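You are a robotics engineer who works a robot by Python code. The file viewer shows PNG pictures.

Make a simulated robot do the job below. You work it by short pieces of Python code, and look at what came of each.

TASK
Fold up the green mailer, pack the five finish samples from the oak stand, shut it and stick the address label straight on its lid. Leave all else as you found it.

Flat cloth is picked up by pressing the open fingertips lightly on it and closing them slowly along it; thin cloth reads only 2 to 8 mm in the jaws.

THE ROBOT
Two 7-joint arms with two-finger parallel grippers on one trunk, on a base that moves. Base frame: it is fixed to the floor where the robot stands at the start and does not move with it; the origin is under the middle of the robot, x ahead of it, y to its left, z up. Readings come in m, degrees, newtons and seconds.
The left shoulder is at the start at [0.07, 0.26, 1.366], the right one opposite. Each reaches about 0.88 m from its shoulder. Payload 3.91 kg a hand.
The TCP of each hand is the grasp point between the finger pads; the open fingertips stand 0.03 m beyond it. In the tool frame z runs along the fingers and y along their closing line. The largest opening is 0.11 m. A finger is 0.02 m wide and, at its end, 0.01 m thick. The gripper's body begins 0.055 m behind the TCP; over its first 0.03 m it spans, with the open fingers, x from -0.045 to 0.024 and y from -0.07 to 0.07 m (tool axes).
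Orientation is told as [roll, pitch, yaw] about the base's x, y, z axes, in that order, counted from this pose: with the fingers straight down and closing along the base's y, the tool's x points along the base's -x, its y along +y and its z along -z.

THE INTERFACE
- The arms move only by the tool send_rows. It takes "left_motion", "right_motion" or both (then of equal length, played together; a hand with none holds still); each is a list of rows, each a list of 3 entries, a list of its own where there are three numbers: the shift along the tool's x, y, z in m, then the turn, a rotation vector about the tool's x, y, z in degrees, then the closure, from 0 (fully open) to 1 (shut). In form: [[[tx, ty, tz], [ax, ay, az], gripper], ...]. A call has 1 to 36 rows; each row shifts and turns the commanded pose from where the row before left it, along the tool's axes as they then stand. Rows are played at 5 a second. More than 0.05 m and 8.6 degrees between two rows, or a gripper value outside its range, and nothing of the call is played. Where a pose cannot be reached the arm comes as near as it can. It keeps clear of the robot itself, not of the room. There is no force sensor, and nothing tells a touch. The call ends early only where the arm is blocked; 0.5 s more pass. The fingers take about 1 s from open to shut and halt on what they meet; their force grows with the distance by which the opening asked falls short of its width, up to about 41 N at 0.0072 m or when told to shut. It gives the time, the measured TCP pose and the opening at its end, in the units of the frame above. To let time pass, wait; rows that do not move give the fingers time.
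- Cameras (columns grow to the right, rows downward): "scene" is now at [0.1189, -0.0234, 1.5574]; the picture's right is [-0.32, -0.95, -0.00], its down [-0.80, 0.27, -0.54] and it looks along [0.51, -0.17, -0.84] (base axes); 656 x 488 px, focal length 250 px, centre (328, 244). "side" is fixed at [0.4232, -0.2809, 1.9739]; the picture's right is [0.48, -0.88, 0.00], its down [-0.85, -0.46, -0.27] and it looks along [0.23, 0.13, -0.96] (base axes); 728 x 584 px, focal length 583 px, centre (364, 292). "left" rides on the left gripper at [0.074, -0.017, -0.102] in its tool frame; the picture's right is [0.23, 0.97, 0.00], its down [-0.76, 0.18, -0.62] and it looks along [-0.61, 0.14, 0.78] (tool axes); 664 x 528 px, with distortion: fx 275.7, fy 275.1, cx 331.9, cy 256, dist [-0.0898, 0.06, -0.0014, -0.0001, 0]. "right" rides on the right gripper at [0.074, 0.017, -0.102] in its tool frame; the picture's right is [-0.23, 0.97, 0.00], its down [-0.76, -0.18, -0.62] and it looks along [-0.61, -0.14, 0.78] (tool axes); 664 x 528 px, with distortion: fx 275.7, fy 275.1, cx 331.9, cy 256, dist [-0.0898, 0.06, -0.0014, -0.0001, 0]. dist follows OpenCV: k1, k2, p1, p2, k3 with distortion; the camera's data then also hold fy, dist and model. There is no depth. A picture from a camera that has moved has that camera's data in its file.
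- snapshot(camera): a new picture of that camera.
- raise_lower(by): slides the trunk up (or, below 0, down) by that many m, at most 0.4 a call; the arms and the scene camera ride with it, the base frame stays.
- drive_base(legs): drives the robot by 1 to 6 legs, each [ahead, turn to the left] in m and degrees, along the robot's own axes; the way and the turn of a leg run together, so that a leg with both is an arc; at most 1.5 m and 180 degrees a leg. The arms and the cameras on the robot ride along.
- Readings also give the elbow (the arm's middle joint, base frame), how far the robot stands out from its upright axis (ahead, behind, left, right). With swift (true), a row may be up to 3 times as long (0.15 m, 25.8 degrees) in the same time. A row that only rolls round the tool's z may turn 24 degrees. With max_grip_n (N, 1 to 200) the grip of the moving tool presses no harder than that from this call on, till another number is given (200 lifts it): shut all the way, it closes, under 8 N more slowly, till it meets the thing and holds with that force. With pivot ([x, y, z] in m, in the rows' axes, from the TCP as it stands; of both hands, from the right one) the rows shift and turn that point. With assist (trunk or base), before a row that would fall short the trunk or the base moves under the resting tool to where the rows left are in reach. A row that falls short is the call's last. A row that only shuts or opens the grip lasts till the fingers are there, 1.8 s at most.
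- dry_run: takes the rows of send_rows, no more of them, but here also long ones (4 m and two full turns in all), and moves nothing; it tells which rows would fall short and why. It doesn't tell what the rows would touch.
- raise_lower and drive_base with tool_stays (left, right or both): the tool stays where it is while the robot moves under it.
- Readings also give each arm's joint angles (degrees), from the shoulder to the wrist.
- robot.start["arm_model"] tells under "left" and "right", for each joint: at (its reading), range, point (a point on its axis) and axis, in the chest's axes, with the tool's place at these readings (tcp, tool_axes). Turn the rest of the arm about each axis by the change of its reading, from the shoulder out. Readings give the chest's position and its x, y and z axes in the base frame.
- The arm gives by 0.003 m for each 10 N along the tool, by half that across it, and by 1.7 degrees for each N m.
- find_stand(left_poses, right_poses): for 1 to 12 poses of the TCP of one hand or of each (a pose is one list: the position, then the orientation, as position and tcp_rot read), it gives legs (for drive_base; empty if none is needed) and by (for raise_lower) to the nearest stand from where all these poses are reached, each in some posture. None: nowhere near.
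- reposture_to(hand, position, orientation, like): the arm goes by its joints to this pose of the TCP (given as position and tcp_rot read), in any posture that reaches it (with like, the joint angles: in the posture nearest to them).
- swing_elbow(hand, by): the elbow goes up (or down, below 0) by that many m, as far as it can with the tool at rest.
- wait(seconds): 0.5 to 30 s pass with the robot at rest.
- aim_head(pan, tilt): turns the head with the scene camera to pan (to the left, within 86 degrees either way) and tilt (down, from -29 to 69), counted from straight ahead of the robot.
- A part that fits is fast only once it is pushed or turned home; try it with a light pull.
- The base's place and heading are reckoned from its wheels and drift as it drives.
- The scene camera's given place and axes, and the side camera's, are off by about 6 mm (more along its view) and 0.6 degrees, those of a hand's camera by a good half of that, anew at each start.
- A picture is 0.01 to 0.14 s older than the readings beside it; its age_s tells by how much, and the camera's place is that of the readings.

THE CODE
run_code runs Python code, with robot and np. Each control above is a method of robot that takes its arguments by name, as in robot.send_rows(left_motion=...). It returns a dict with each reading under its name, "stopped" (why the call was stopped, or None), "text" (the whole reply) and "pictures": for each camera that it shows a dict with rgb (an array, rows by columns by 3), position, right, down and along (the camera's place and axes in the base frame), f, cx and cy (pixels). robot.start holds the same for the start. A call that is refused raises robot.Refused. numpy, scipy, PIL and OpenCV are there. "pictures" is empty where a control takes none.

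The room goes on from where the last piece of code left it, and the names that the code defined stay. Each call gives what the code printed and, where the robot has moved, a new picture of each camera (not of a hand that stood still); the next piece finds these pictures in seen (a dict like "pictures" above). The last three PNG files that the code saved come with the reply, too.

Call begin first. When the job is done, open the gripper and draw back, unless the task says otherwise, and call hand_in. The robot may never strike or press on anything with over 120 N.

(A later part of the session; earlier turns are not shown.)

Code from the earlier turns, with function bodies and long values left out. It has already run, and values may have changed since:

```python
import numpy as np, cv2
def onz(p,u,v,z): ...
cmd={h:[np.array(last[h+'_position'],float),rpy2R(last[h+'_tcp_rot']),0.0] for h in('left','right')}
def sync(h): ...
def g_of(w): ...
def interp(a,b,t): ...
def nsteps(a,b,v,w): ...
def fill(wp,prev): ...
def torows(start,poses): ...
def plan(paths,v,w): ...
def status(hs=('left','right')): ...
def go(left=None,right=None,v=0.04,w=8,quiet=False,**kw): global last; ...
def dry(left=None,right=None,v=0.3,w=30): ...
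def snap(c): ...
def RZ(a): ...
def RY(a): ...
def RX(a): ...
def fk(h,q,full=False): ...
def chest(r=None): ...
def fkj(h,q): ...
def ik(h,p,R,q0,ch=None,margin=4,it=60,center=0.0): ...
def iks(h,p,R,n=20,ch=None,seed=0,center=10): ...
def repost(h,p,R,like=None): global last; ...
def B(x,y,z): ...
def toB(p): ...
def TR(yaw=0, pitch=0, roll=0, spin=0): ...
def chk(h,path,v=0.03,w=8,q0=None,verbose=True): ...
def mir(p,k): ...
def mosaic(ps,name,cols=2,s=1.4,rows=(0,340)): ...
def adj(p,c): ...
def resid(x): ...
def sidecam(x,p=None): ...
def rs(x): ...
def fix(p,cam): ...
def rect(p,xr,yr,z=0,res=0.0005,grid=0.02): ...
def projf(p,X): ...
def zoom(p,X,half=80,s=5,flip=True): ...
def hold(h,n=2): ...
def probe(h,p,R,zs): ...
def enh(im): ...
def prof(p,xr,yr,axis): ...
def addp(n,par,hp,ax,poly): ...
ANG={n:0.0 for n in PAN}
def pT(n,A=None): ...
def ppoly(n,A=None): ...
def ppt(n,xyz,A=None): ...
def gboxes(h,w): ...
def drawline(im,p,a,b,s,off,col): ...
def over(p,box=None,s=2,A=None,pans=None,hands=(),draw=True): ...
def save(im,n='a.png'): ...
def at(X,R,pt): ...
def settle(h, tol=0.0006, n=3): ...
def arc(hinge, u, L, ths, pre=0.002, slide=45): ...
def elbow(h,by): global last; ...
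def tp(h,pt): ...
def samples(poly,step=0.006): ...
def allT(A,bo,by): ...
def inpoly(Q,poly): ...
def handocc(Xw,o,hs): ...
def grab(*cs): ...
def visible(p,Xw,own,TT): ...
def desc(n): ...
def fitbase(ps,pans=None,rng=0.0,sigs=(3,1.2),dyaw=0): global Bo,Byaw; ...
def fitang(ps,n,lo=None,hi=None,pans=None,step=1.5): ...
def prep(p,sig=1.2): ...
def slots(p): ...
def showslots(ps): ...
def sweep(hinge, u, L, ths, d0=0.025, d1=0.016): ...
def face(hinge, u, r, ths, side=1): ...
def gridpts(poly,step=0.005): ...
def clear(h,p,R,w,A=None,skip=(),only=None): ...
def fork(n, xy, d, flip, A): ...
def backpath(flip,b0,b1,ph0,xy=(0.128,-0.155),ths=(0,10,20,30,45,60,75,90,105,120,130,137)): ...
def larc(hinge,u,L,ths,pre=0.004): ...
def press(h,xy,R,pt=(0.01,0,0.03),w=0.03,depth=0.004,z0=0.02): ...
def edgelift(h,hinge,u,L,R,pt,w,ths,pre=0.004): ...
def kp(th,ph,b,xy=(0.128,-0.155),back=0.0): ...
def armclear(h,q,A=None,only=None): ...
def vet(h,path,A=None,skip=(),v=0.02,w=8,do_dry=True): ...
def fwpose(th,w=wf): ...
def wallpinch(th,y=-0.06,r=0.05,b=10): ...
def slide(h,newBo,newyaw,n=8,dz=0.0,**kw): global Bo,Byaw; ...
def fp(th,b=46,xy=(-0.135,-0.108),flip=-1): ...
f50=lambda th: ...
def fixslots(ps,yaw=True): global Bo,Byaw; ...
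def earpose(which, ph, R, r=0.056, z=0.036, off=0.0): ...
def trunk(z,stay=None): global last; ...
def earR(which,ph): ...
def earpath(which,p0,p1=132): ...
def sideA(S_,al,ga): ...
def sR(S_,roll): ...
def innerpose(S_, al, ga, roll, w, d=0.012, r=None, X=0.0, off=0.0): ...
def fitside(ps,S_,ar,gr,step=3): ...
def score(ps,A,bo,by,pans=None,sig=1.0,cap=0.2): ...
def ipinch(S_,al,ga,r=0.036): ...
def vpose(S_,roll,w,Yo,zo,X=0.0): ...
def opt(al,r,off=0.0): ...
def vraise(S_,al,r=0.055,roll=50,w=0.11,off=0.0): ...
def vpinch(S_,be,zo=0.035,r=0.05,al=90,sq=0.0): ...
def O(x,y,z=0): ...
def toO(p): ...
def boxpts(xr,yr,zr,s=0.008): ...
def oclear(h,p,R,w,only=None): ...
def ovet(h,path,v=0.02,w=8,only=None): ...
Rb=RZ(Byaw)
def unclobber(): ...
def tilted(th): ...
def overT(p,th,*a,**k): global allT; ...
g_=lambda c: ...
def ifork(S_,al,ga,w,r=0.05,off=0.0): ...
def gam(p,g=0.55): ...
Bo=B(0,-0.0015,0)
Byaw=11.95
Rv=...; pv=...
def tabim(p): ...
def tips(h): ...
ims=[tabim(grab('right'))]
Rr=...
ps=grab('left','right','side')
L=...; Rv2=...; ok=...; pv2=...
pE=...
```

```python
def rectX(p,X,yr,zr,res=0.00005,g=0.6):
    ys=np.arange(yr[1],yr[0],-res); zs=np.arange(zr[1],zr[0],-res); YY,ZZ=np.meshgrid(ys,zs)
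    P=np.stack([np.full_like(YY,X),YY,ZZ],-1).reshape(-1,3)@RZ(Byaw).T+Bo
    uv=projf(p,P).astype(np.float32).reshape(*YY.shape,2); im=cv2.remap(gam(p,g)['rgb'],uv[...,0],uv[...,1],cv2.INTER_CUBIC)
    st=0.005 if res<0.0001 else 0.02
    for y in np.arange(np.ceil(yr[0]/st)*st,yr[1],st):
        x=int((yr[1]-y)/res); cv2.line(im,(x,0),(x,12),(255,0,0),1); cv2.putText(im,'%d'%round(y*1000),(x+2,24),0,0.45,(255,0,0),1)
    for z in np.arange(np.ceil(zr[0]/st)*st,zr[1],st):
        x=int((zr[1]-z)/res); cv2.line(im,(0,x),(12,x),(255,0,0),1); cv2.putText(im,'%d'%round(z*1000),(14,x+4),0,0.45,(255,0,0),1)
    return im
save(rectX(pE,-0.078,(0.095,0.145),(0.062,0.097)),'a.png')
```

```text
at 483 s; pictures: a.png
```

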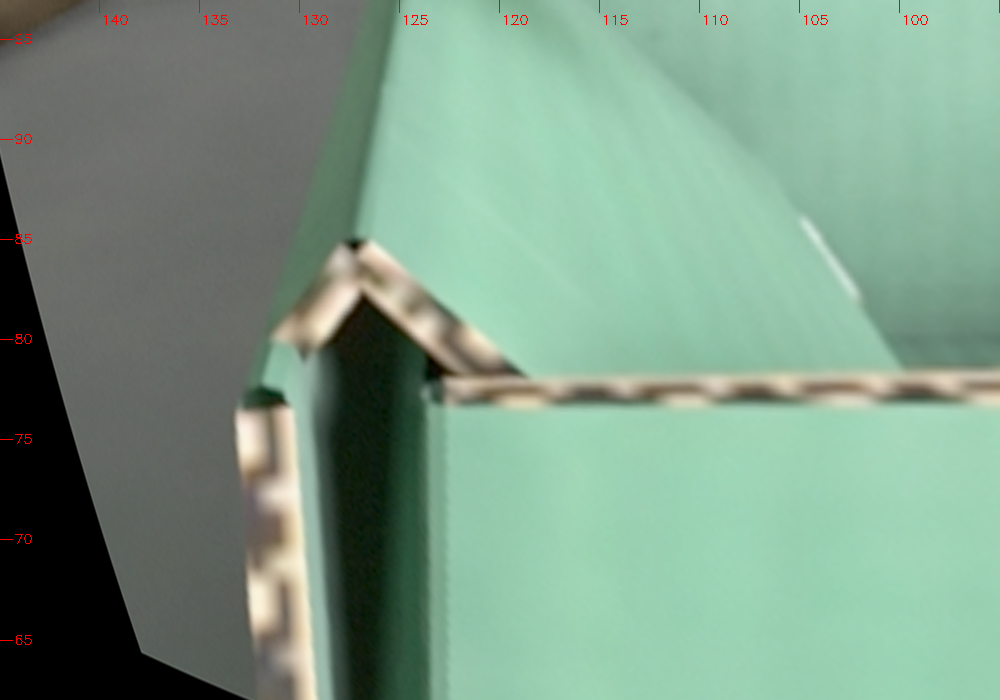

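```python
ANG.update({'oL':86,'rL':42,'iL':94})
Rp_=TR(pitch=6)
L=[(pv2+[0,0,0.05],TR(yaw=-30,pitch=33),1.0),(at(B(0,0.129,0.115),Rp_,(0,0,0.03)),Rp_)]
ok=vet('left',L)
pr_,Rr_,_=vpose('R',0,0.0085,0.1272,0.036)
Rr=[(pr_+[0,0,0.09],Rr_,g_of(0.04))]
ok2=vet('right',Rr+[(pr_,Rr_)])
if ok and ok2:
    go(left=L,v=0.03,quiet=True); go(right=Rr,v=0.03,quiet=True)
    ps=grab('left','right','side'); fitbase(ps,['F','K','lid','tuck','dR','dL','oR','rR','iR','oL','rL','iL'])
    save(np.hstack([over(gam(ps[0]),(200,0,500,330),2.4),over(gam(ps[1]),(170,0,470,330),2.4)]),'a.png')
```

```text
left n 9 ik 0.0 [ 72.  10. -93.  82. -79. -22. 161.] clear (27.4, 'iL', 'tip+', 8) arm (46, 'tuck', 'j6', 8)
every row is in reach
right n 15 ik 0.0 [  68.   18. -101.   72.  -66.  -14.  142.] clear (15.3, 'iR', 'fing+', 13) arm (16, 'tuck', 'j5', 14)
every row is in reach
base moved mm [ 0.1 -1.5] deg 0.61 -> [ 0.6644 -0.4385  0.7603] 11.95
at 487 s; pictures: scene, right, left, side, a.png
```

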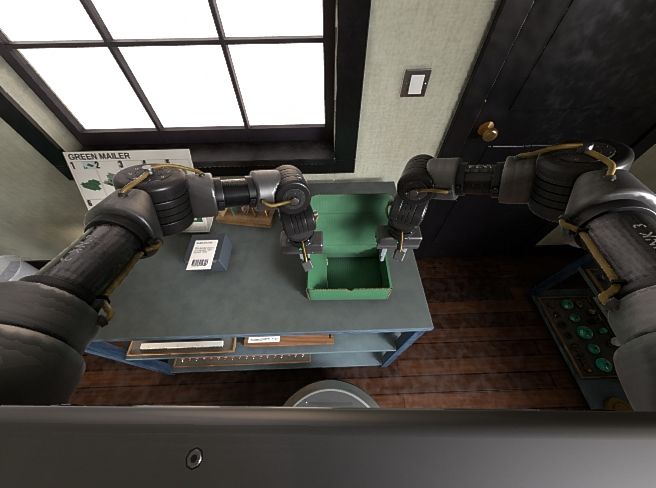

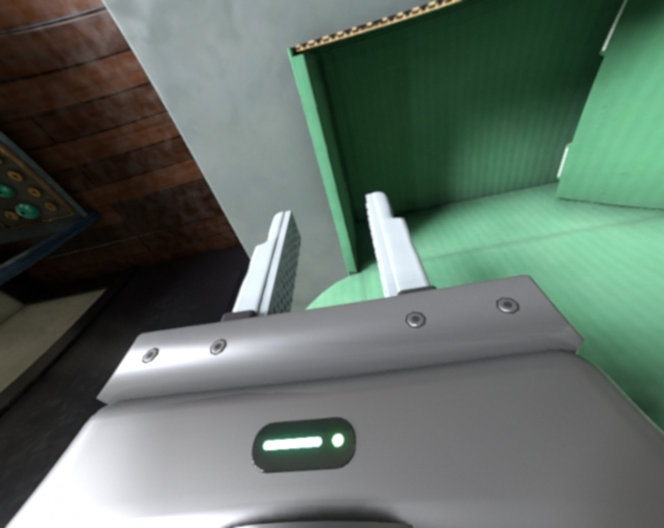

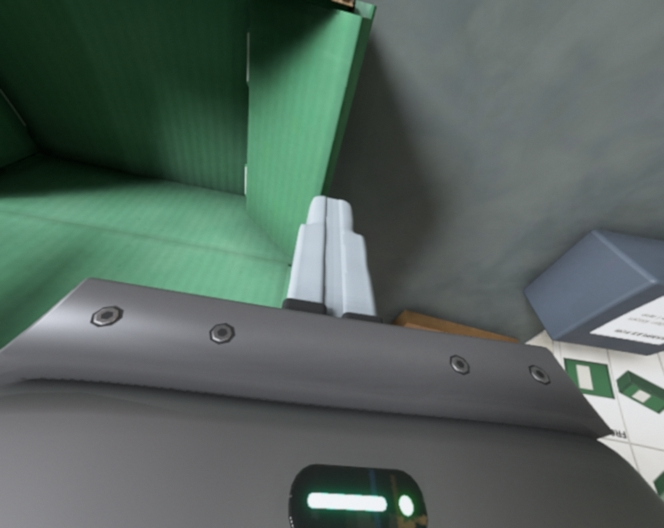

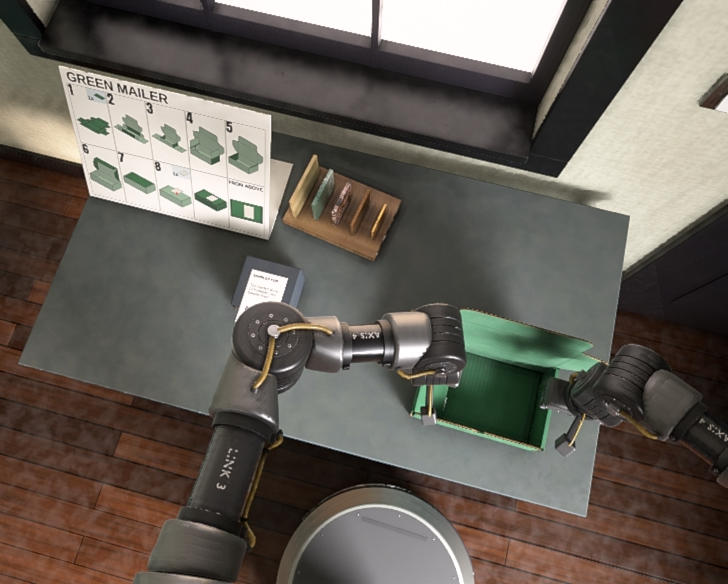

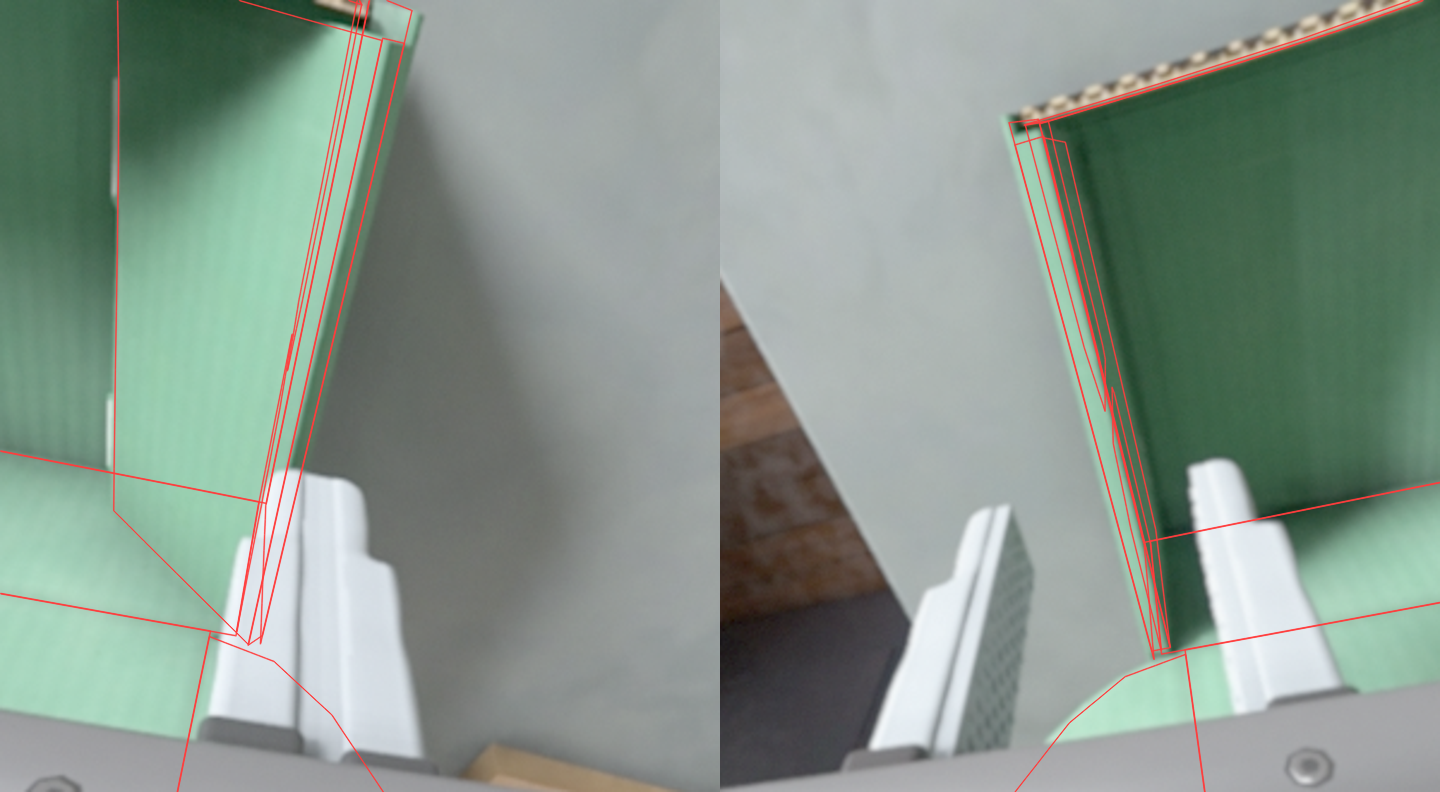

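```python
pr_,Rr_,_=vpose('R',0,0.0085,0.1276,0.038)
go(right=[(pr_,Rr_,g_of(0.03))],v=0.02,quiet=True); go(right=[(None,None,1.0)])
tipP=lambda y,z:(at(B(0,y,z),Rp_,(0.006,0,0.03)),Rp_)
ims=[]
def st_():
    print(tp('left',(0.006,0,0.03))); p=grab('left'); ims.append(over(gam(p),(200,0,440,260),1.6,draw=False))
go(left=[tipP(0.128,0.092)],v=0.01,quiet=True); st_()
go(left=[tipP(0.128,0.084)],v=0.003,quiet=True); st_()
go(left=[tipP(0.129,0.080)],v=0.002,quiet=True); st_()
go(left=[tipP(0.133,0.077)],v=0.002,quiet=True); st_()
status(); save(np.hstack(ims),'a.png')
```

```text
right p [ 0.687  -0.5606  0.8245] rpy [ 0.2  0.2 12.2] w 0.009 err mm [-2.9 -1.5 -3.8] deg 0.4 q [72.6, 17.1, -112.3, 73.3, -59.1, -8.2, 145.6]
[0.     0.1282 0.0934]
[0.0017 0.127  0.0856]
[0.0017 0.1271 0.0851]
[0.0019 0.1306 0.0851]
left p [ 0.6419 -0.3094  0.8759] rpy [-0.6 -6.  11.2] w 0.0 err mm [ 2.3 -1.6  8.1] deg 0.6 q [71.4, 9.3, -99.3, 76.5, -70.6, -20.1, 156.3]
right p [ 0.6878 -0.5592  0.8237] rpy [ 0.   0.1 12. ] w 0.0089 err mm [-2.1 -0.1 -4.6] deg 0.1 q [72.5, 16.9, -112.3, 73.0, -59.3, -8.2, 145.8]
at 493 s; pictures: scene, right, left, side, a.png
```

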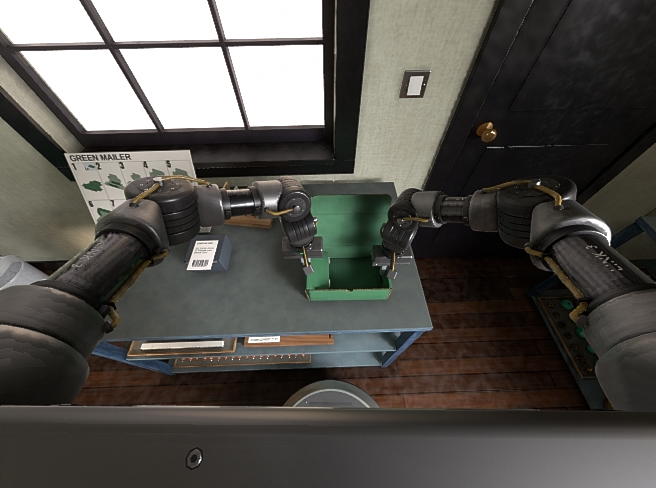

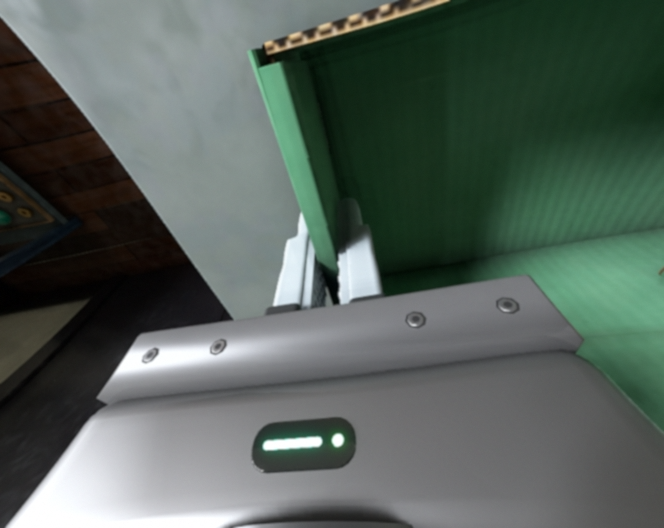

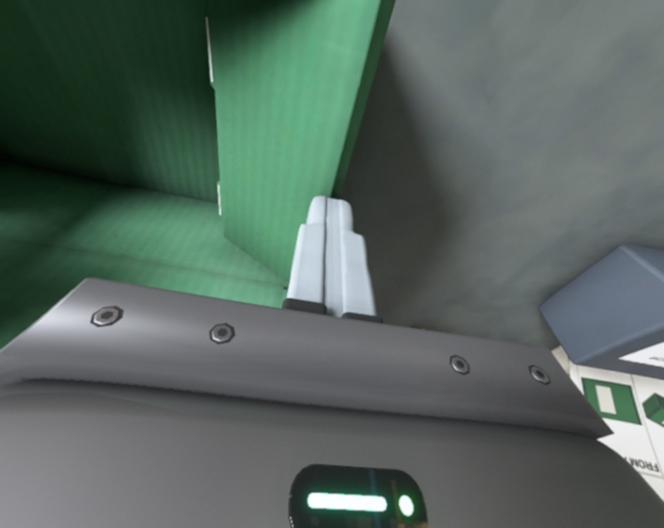

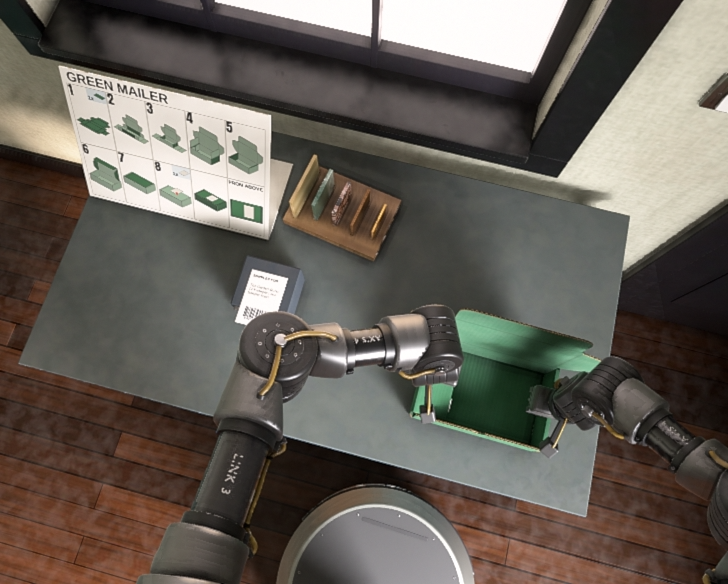

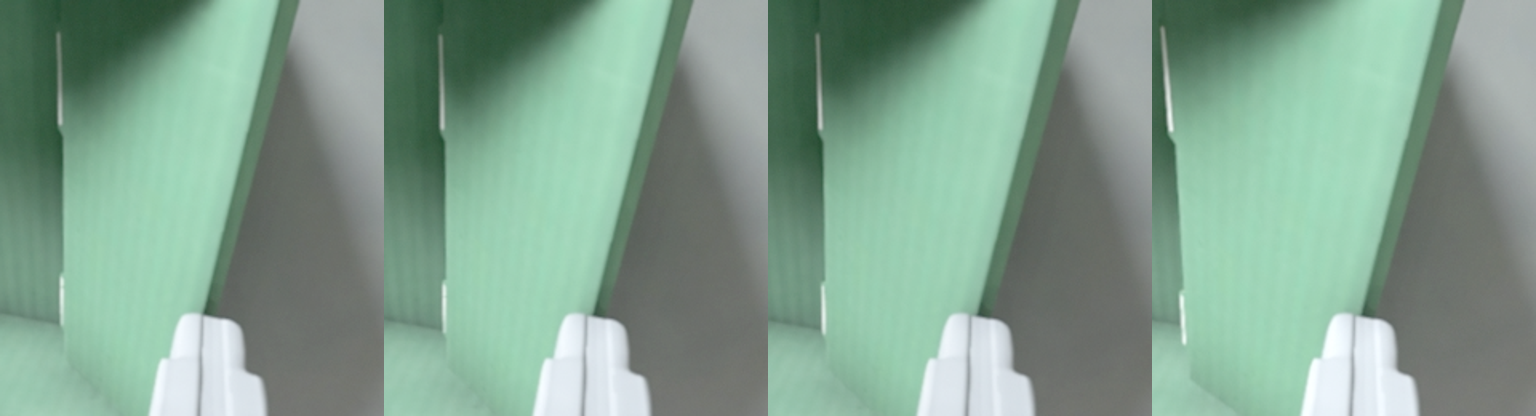

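```python
ims=[]
def st_():
    print(tp('left',(0.006,0,0.03))); p=grab('left'); ims.append(over(gam(p),(120,0,440,260),1.3,draw=False))
for y,z in ((0.137,0.075),(0.140,0.072),(0.141,0.069)):
    go(left=[tipP(y,z)],v=0.002,quiet=True); st_()
status(); save(np.hstack(ims),'a.png')
ps=grab('left','right','side'); save(over(gam(ps[2]),(380,290,640,480),4,draw=False),'b.png')
```

```text
[0.     0.1342 0.0864]
[0.0004 0.1382 0.0829]
[0.0011 0.1393 0.0822]
left p [ 0.6393 -0.3011  0.873 ] rpy [-0.6 -6.  11.2] w 0.0 err mm [ 1.4 -1.1 13.2] deg 0.6 q [71.1, 10.3, -99.3, 76.7, -70.3, -20.3, 155.5]
right p [ 0.6873 -0.5614  0.8257] rpy [-0.3  0.  11.9] w 0.0089 err mm [-2.6 -2.3 -2.6] deg 0.3 q [72.5, 16.8, -112.3, 72.8, -59.4, -8.2, 145.9]
at 497 s; pictures: scene, left, side, a.png, b.png
```

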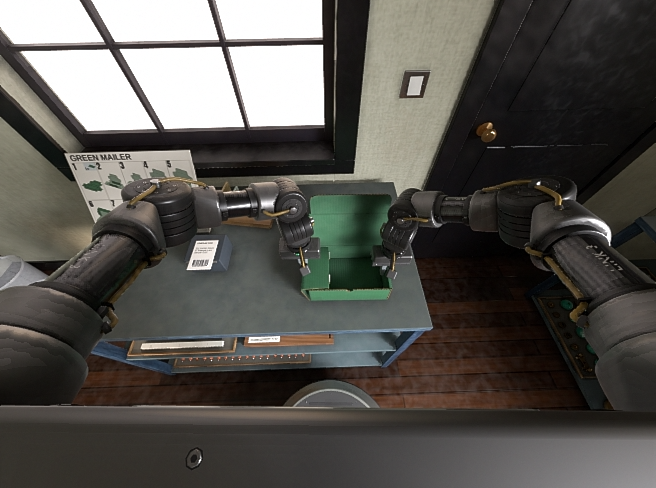

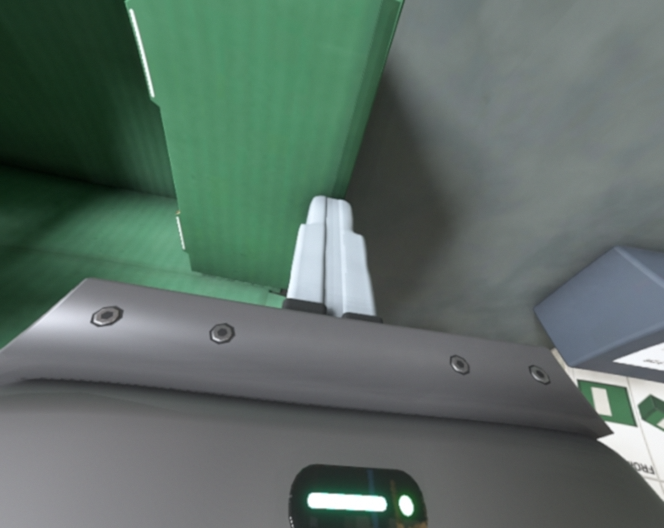

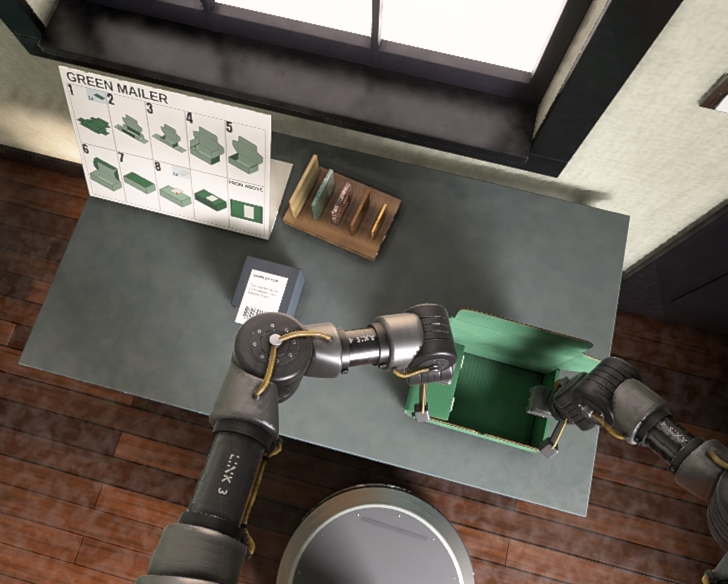

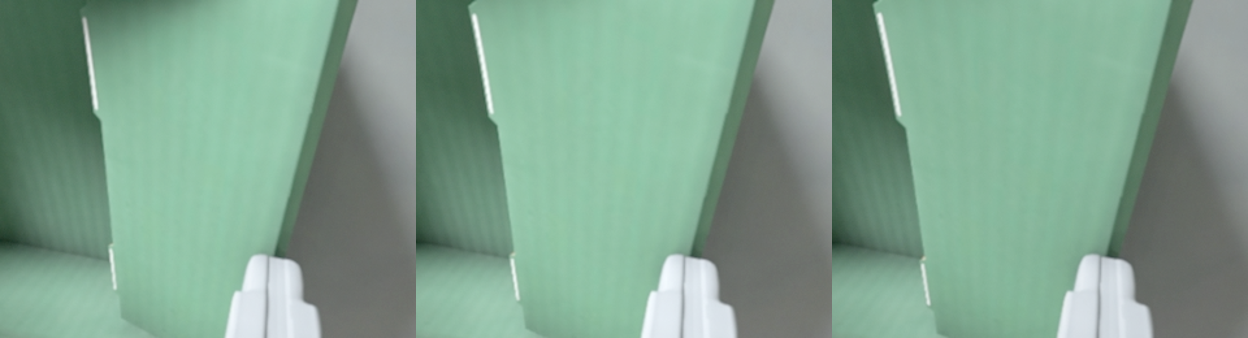

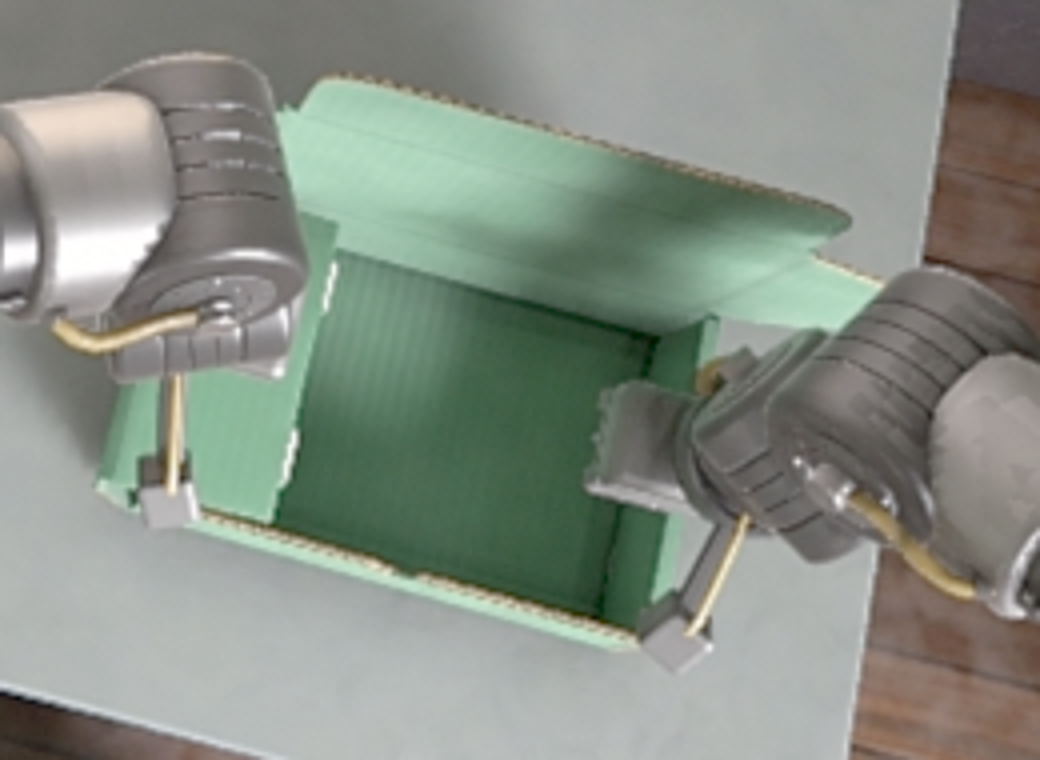

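```python
ims=[]
for y,z in ((0.1425,0.066),(0.1435,0.063)):
    go(left=[tipP(y,z)],v=0.002,quiet=True); st_()
status(); save(np.hstack(ims),'a.png')
p=grab('left')
# free edge of the inner wall: tab ends at |X|=0.0285 and 0.0555
def onX(p,u,v,X):
    o=np.array(p['position']); d=onz(p,u,v,o[2]-0.1)-o; ob=toB(o); db=RZ(Byaw).T@d; return ob+db*(X-ob[0])/db[0]
save(over(gam(p),(100,0,440,300),3,draw=False),'b.png')
```

```text
[0.0014 0.1414 0.0787]
[0.0015 0.1423 0.0783]
left p [ 0.639  -0.2982  0.8691] rpy [-0.4 -6.2 11.2] w 0.0 err mm [ 1.6 -0.7 15.3] deg 0.5 q [70.6, 10.5, -99.6, 76.4, -69.6, -20.7, 154.9]
right p [ 0.6873 -0.5615  0.8259] rpy [-0.3  0.  11.9] w 0.0089 err mm [-2.6 -2.4 -2.4] deg 0.3 q [72.6, 16.8, -112.3, 72.9, -59.5, -8.2, 145.9]
at 499 s; pictures: scene, side, a.png, b.png
```

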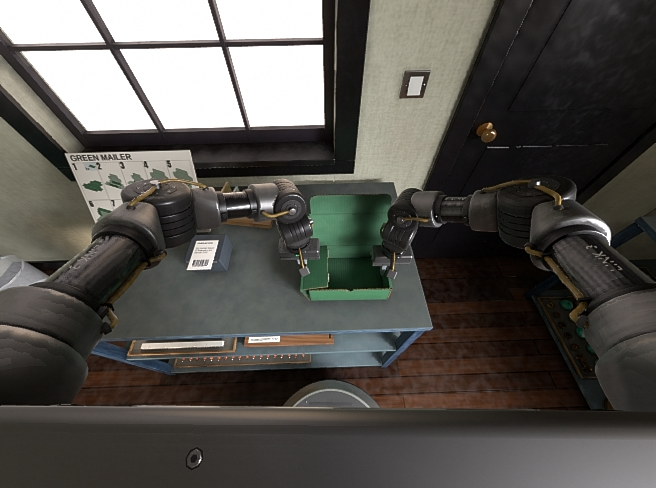

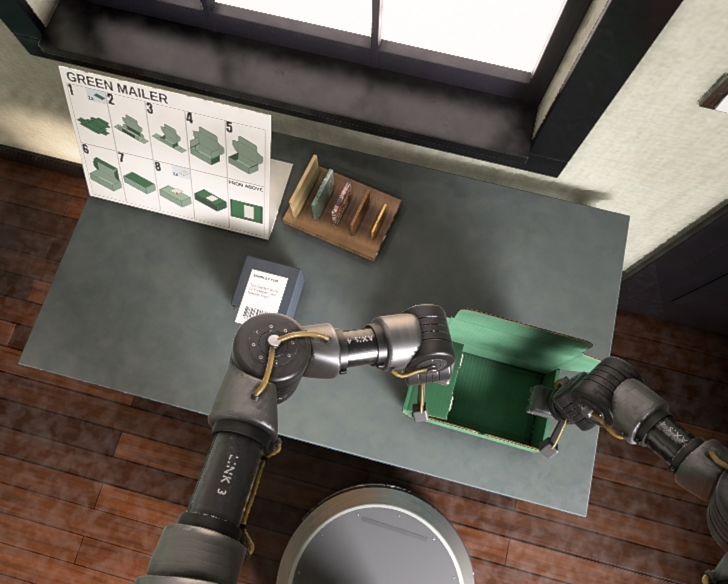

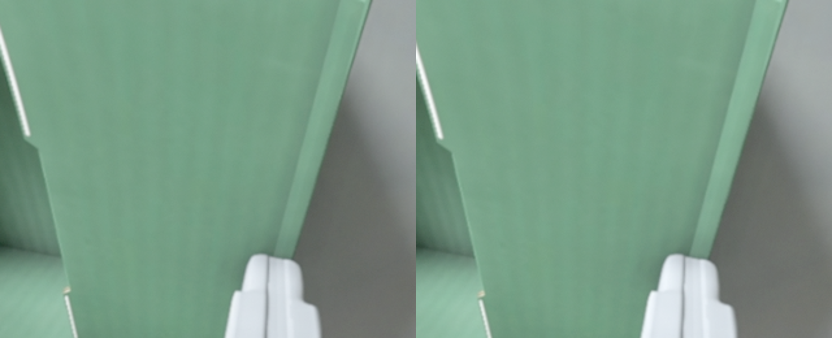

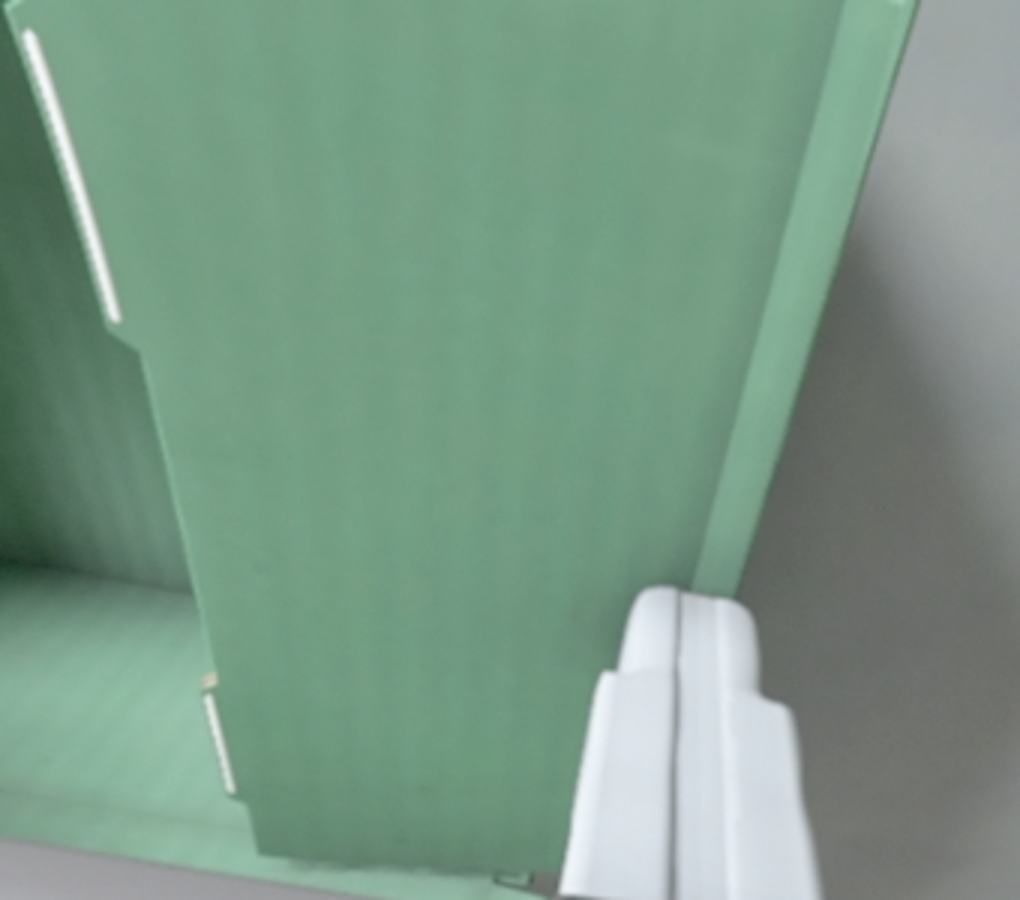

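```python
go(left=[tipP(0.142,0.08),tipP(0.142,0.095),tipP(0.15,0.13)],v=0.005,quiet=True)
pa,Ra,_=vraise('L',60,r=0.05,roll=45,off=0.015)
go(left=[(B(-0.01,0.19,0.17),TR(roll=-20),g_of(0.06)),(pa-Ra[:,2]*0.08+[0,0,0.015],Ra,0.0)],v=0.03,quiet=True)
ps=grab('left','right','side'); fitbase(ps,['F','K','lid','tuck','dR','dL','oR','rR','iR'])
def sideA(S_,al,ga): 
    f=SPLIT[S_]; return {**ANG,'o'+S_:al,'r'+S_:ga*f,'i'+S_:ga*(1-f)}
SPLIT={'L':0.72,'R':0.5}
al,ga=fitside(ps,'L',(50,86),(70,115),3)
save(over(gam(ps[0]),(100,0,600,330),2),'a.png'); save(over(gam(ps[2]),(380,290,640,480),4),'b.png')
```

```text
base moved mm [-0.7  4. ] deg -0.46 -> [ 0.6628 -0.4347  0.7603] 11.49
side L alpha,gamma [ 71.2 102.2] score 90.0
at 505 s; pictures: scene, left, side, a.png, b.png
```

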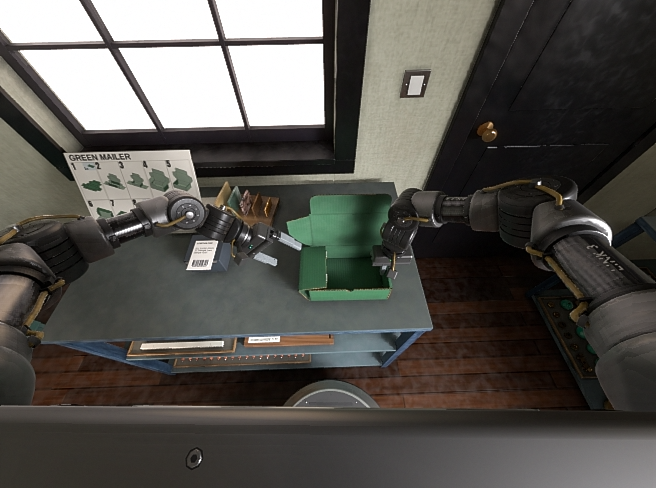

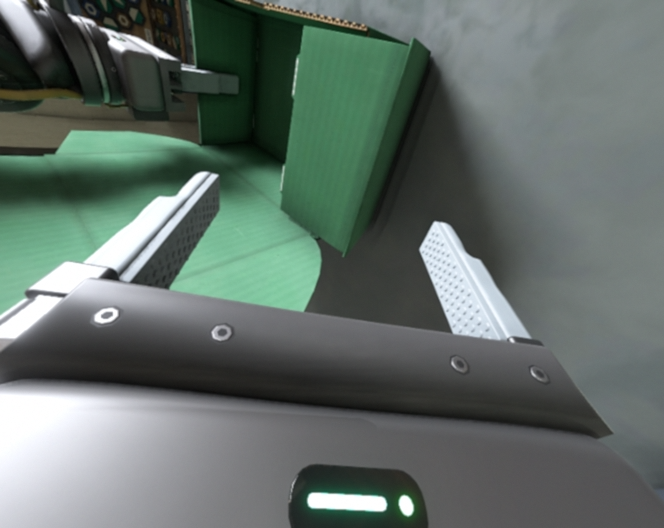

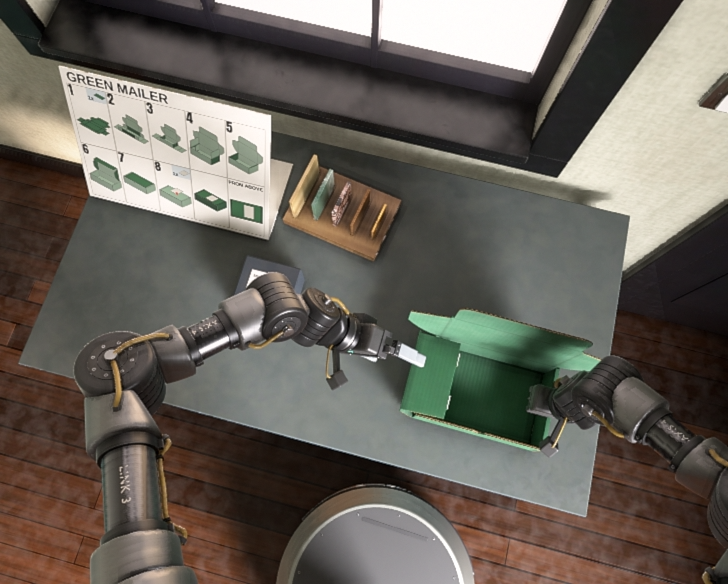

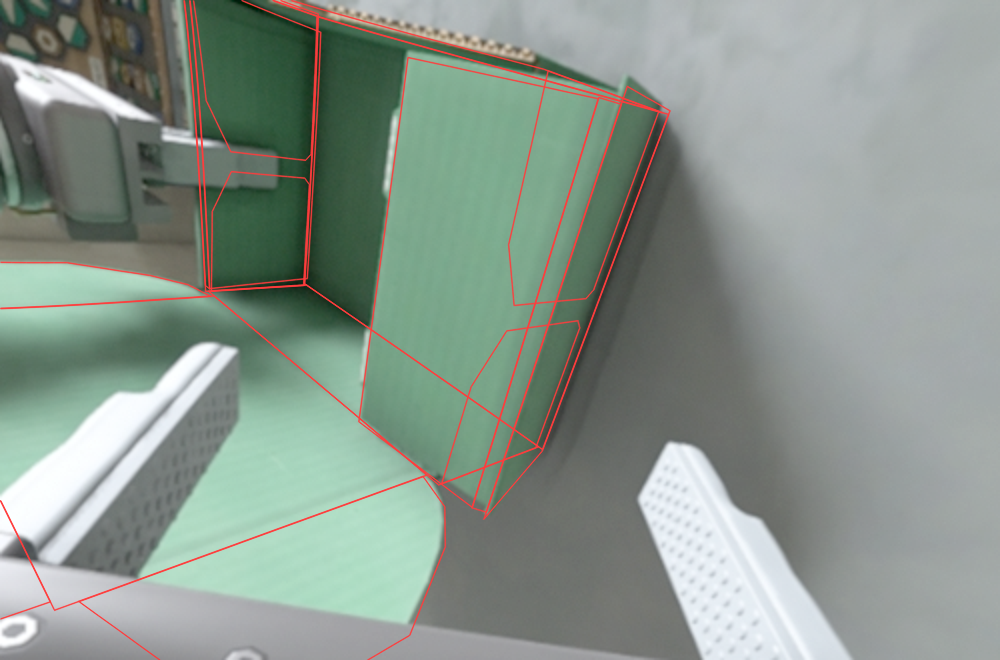

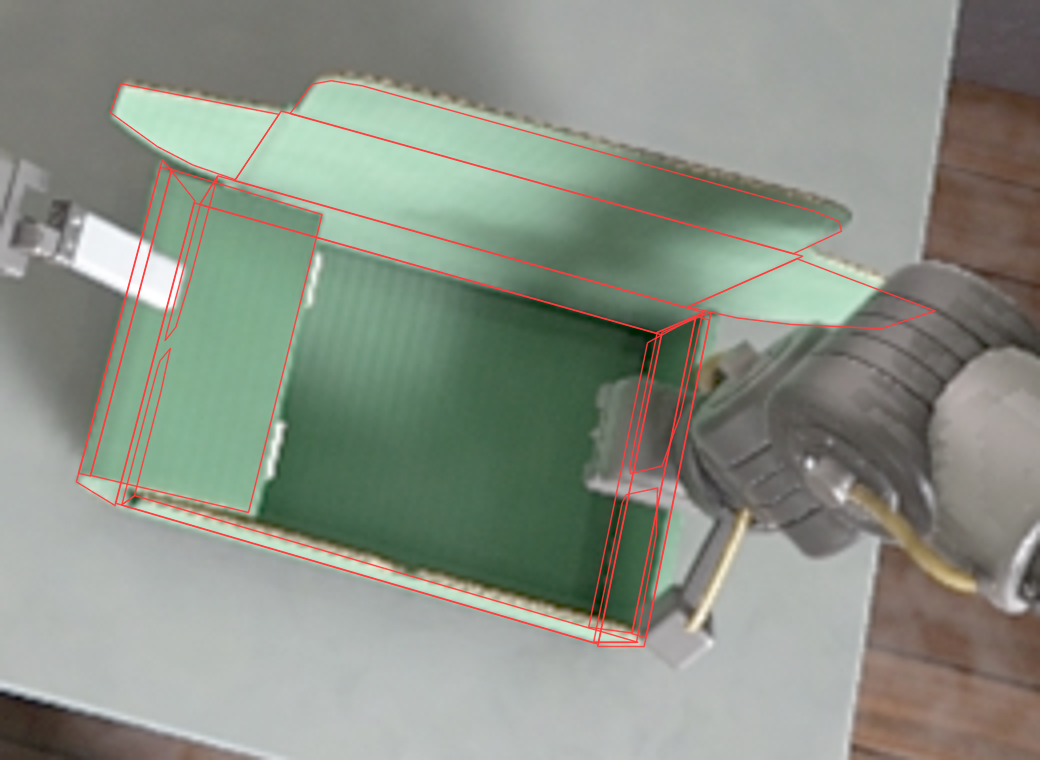

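```python
Bo=np.array([0.6644,-0.4385,0.7603]); Byaw=11.95; print(tp('right',(0,0,0.03)))
Bo=B(0,tp('right',(0,0,0.03))[1]+0.1232,0); print(Bo)
SPLIT['L']=0.6
pa,Ra,_=vraise('L',72,r=0.045,roll=42,off=0.008)
path=[(pa-Ra[:,2]*0.04,Ra,0.0),(pa,Ra,0.0)]+[vraise('L',a,r=0.045,roll=42) for a in (72,78,84,89)]
print(vet('left',path[:2]),vet('left',path,skip=('oL','rL','iL','eFL','eKL')))
go(left=path[:2],v=0.02,quiet=True); go(left=path[2:],v=0.006)
seq=[(7,.045),(0,.042),(-8,.039),(-15,.036),(-23,.034),(-30,.032),(-38,.03),(-45,.029),(-53,.029),(-60,.029)]
path=[vpose('L',42,w,*opt(89,0.045)) for w in (0.10,0.09,0.08)]+[vpose('L',*vpinch('L',be,zo)) for be,zo in seq]
go(left=path,v=0.008,w=4,max_grip_n=15); tips('left')
ANG.update(sideA('L',90,150))
ps=grab('left','right','side')
save(over(gam(ps[0]),(200,0,500,330),3,draw=False),'a.png')
```

```text
[-0.0011 -0.123   0.035 ]
[ 0.6644 -0.4383  0.7603]
left n 6 ik 0.0 [ 54.  27. -80.  77. -46.   4. 127.] clear (7.4, 'oL', 'tip+', 5) arm (49, 'dL', 'j6', 5)
every row is in reach
left n 10 ik 0.0 [ 52.  24. -75.  76. -50.   1. 127.] clear (35.0, 'dL', 'block', 3) arm (39, 'dL', 'j6', 9)
every row is in reach
True True
left p [ 0.6435 -0.3332  0.8657] rpy [-42.2   0.1  11.8] w 0.11 err mm [ 1.4 -0.1  0.1] deg 0.3 q [57.7, 25.2, -87.3, 77.2, -41.1, 5.0, 132.6]
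left p [ 0.642  -0.331   0.8295] rpy [-15.9   0.1  11.7] w 0.0752 err mm [ 2.  -7.9  6.8] deg 1.8 q [64.4, 12.8, -96.1, 69.5, -56.4, -9.7, 142.4]
w 0.0752 outer [0.0004 0.1376 0.03  ] inner [0.0001 0.0653 0.0506]
at 512 s; pictures: scene, right, left, side, a.png
```

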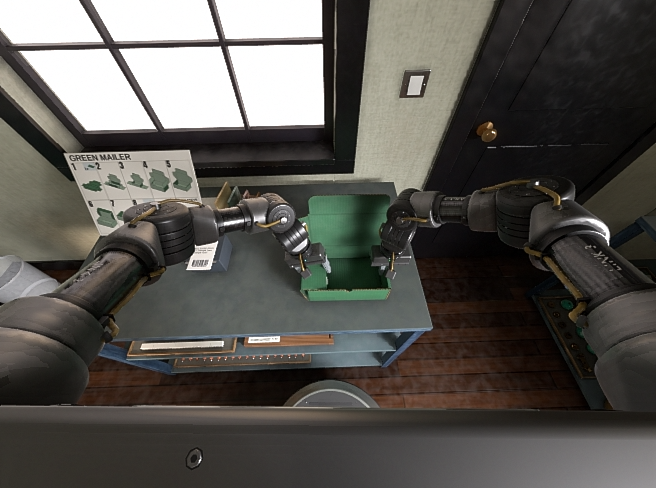

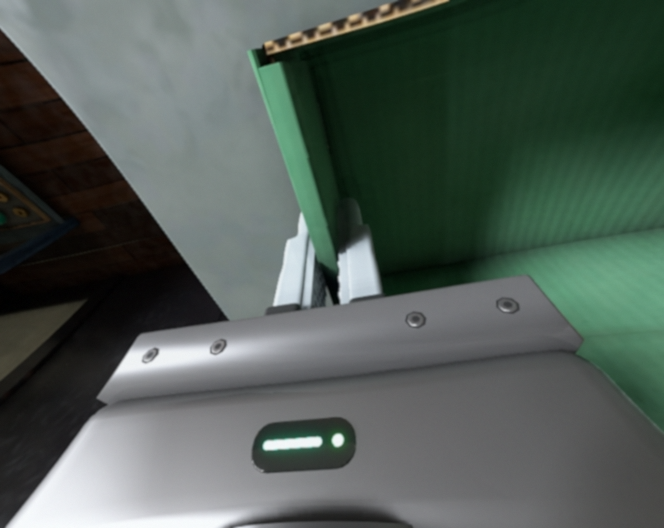

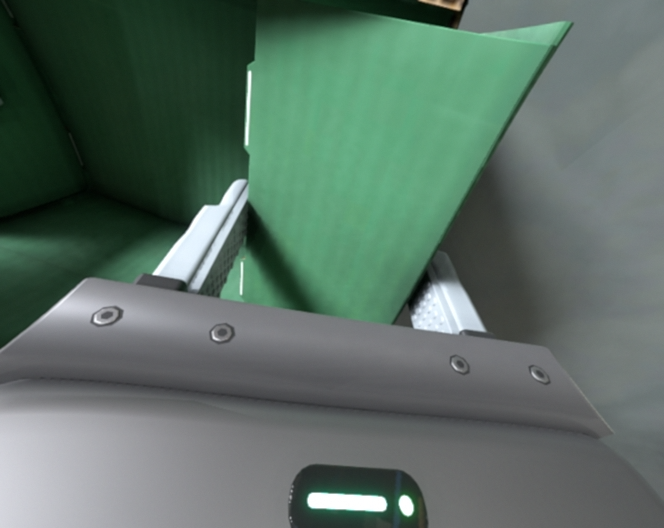

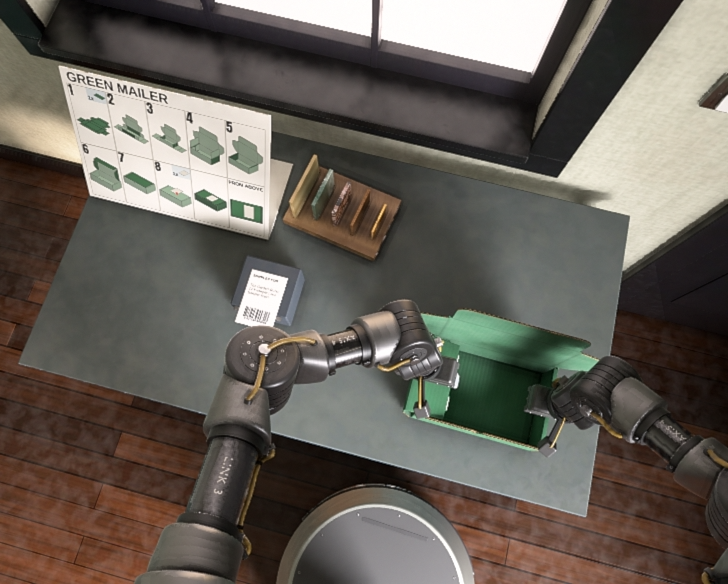

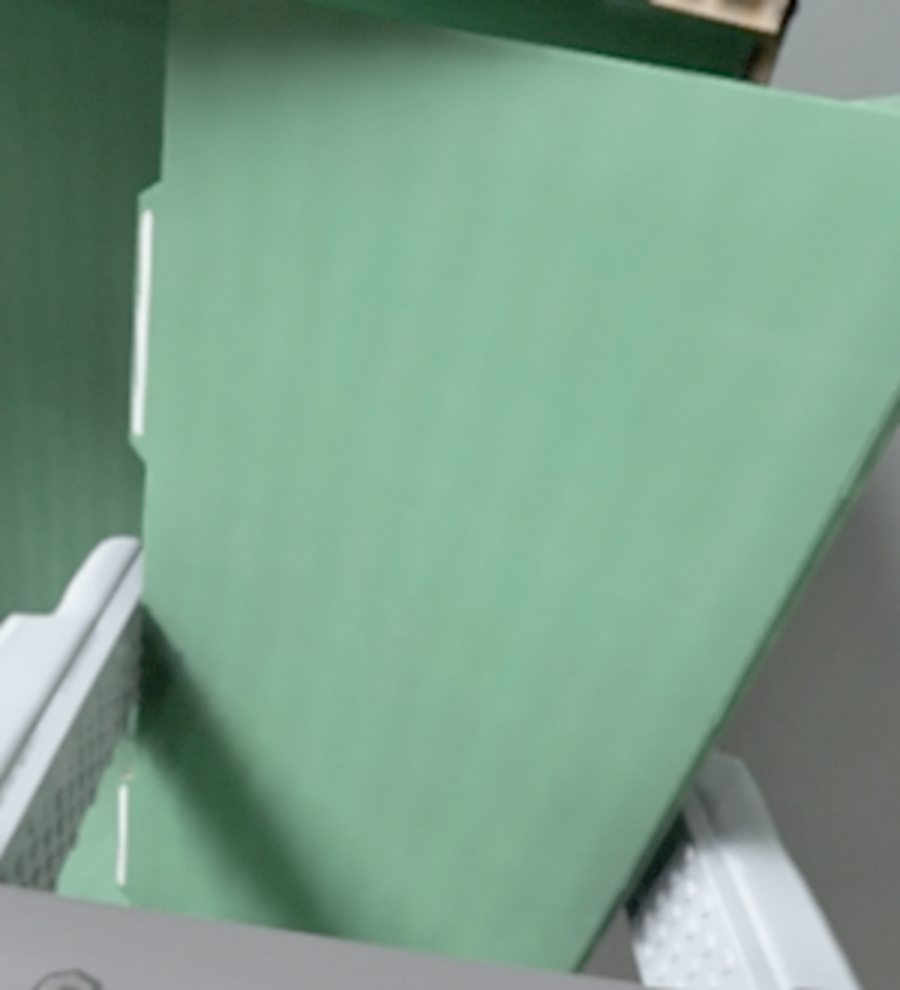

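```python
sync('left'); cmd['left'][2]=g_of(0.075)
go(left=[(None,None,0.0)],max_grip_n=200)
pa,Ra,_=vraise('L',66,r=0.045,roll=42,off=0.008)
go(left=[(cmd['left'][0]+[0,0,0.02],None),(pa-Ra[:,2]*0.05,Ra,0.0)],v=0.015,w=6)
ps=grab('left','right','side')
print(tp('right',(0,0,0.03)))
al,ga=fitside(ps,'L',(56,86),(85,125),3)
save(over(gam(ps[0]),(100,0,600,330),2),'a.png'); save(over(gam(ps[2]),(380,290,640,480),4),'b.png')
```

```text
left p [ 0.6399 -0.324   0.8234] rpy [-14.6   0.2  11.7] w 0.1093 err mm [-2.1  7.  -6.1] deg 1.3 q [64.1, 12.7, -96.6, 68.7, -56.8, -10.0, 141.9]
left p [ 0.6296 -0.2716  0.8926] rpy [-40.4  -0.1  11.7] w 0.1093 err mm [-0.5  4.6 -2.6] deg 1.6 q [60.4, 33.8, -86.8, 84.3, -44.4, 6.3, 133.3]
[-0.0012 -0.1238  0.0338]
side L alpha,gamma [64.5 88.6] score 94.5
at 514 s; pictures: scene, right, left, side, a.png, b.png
```

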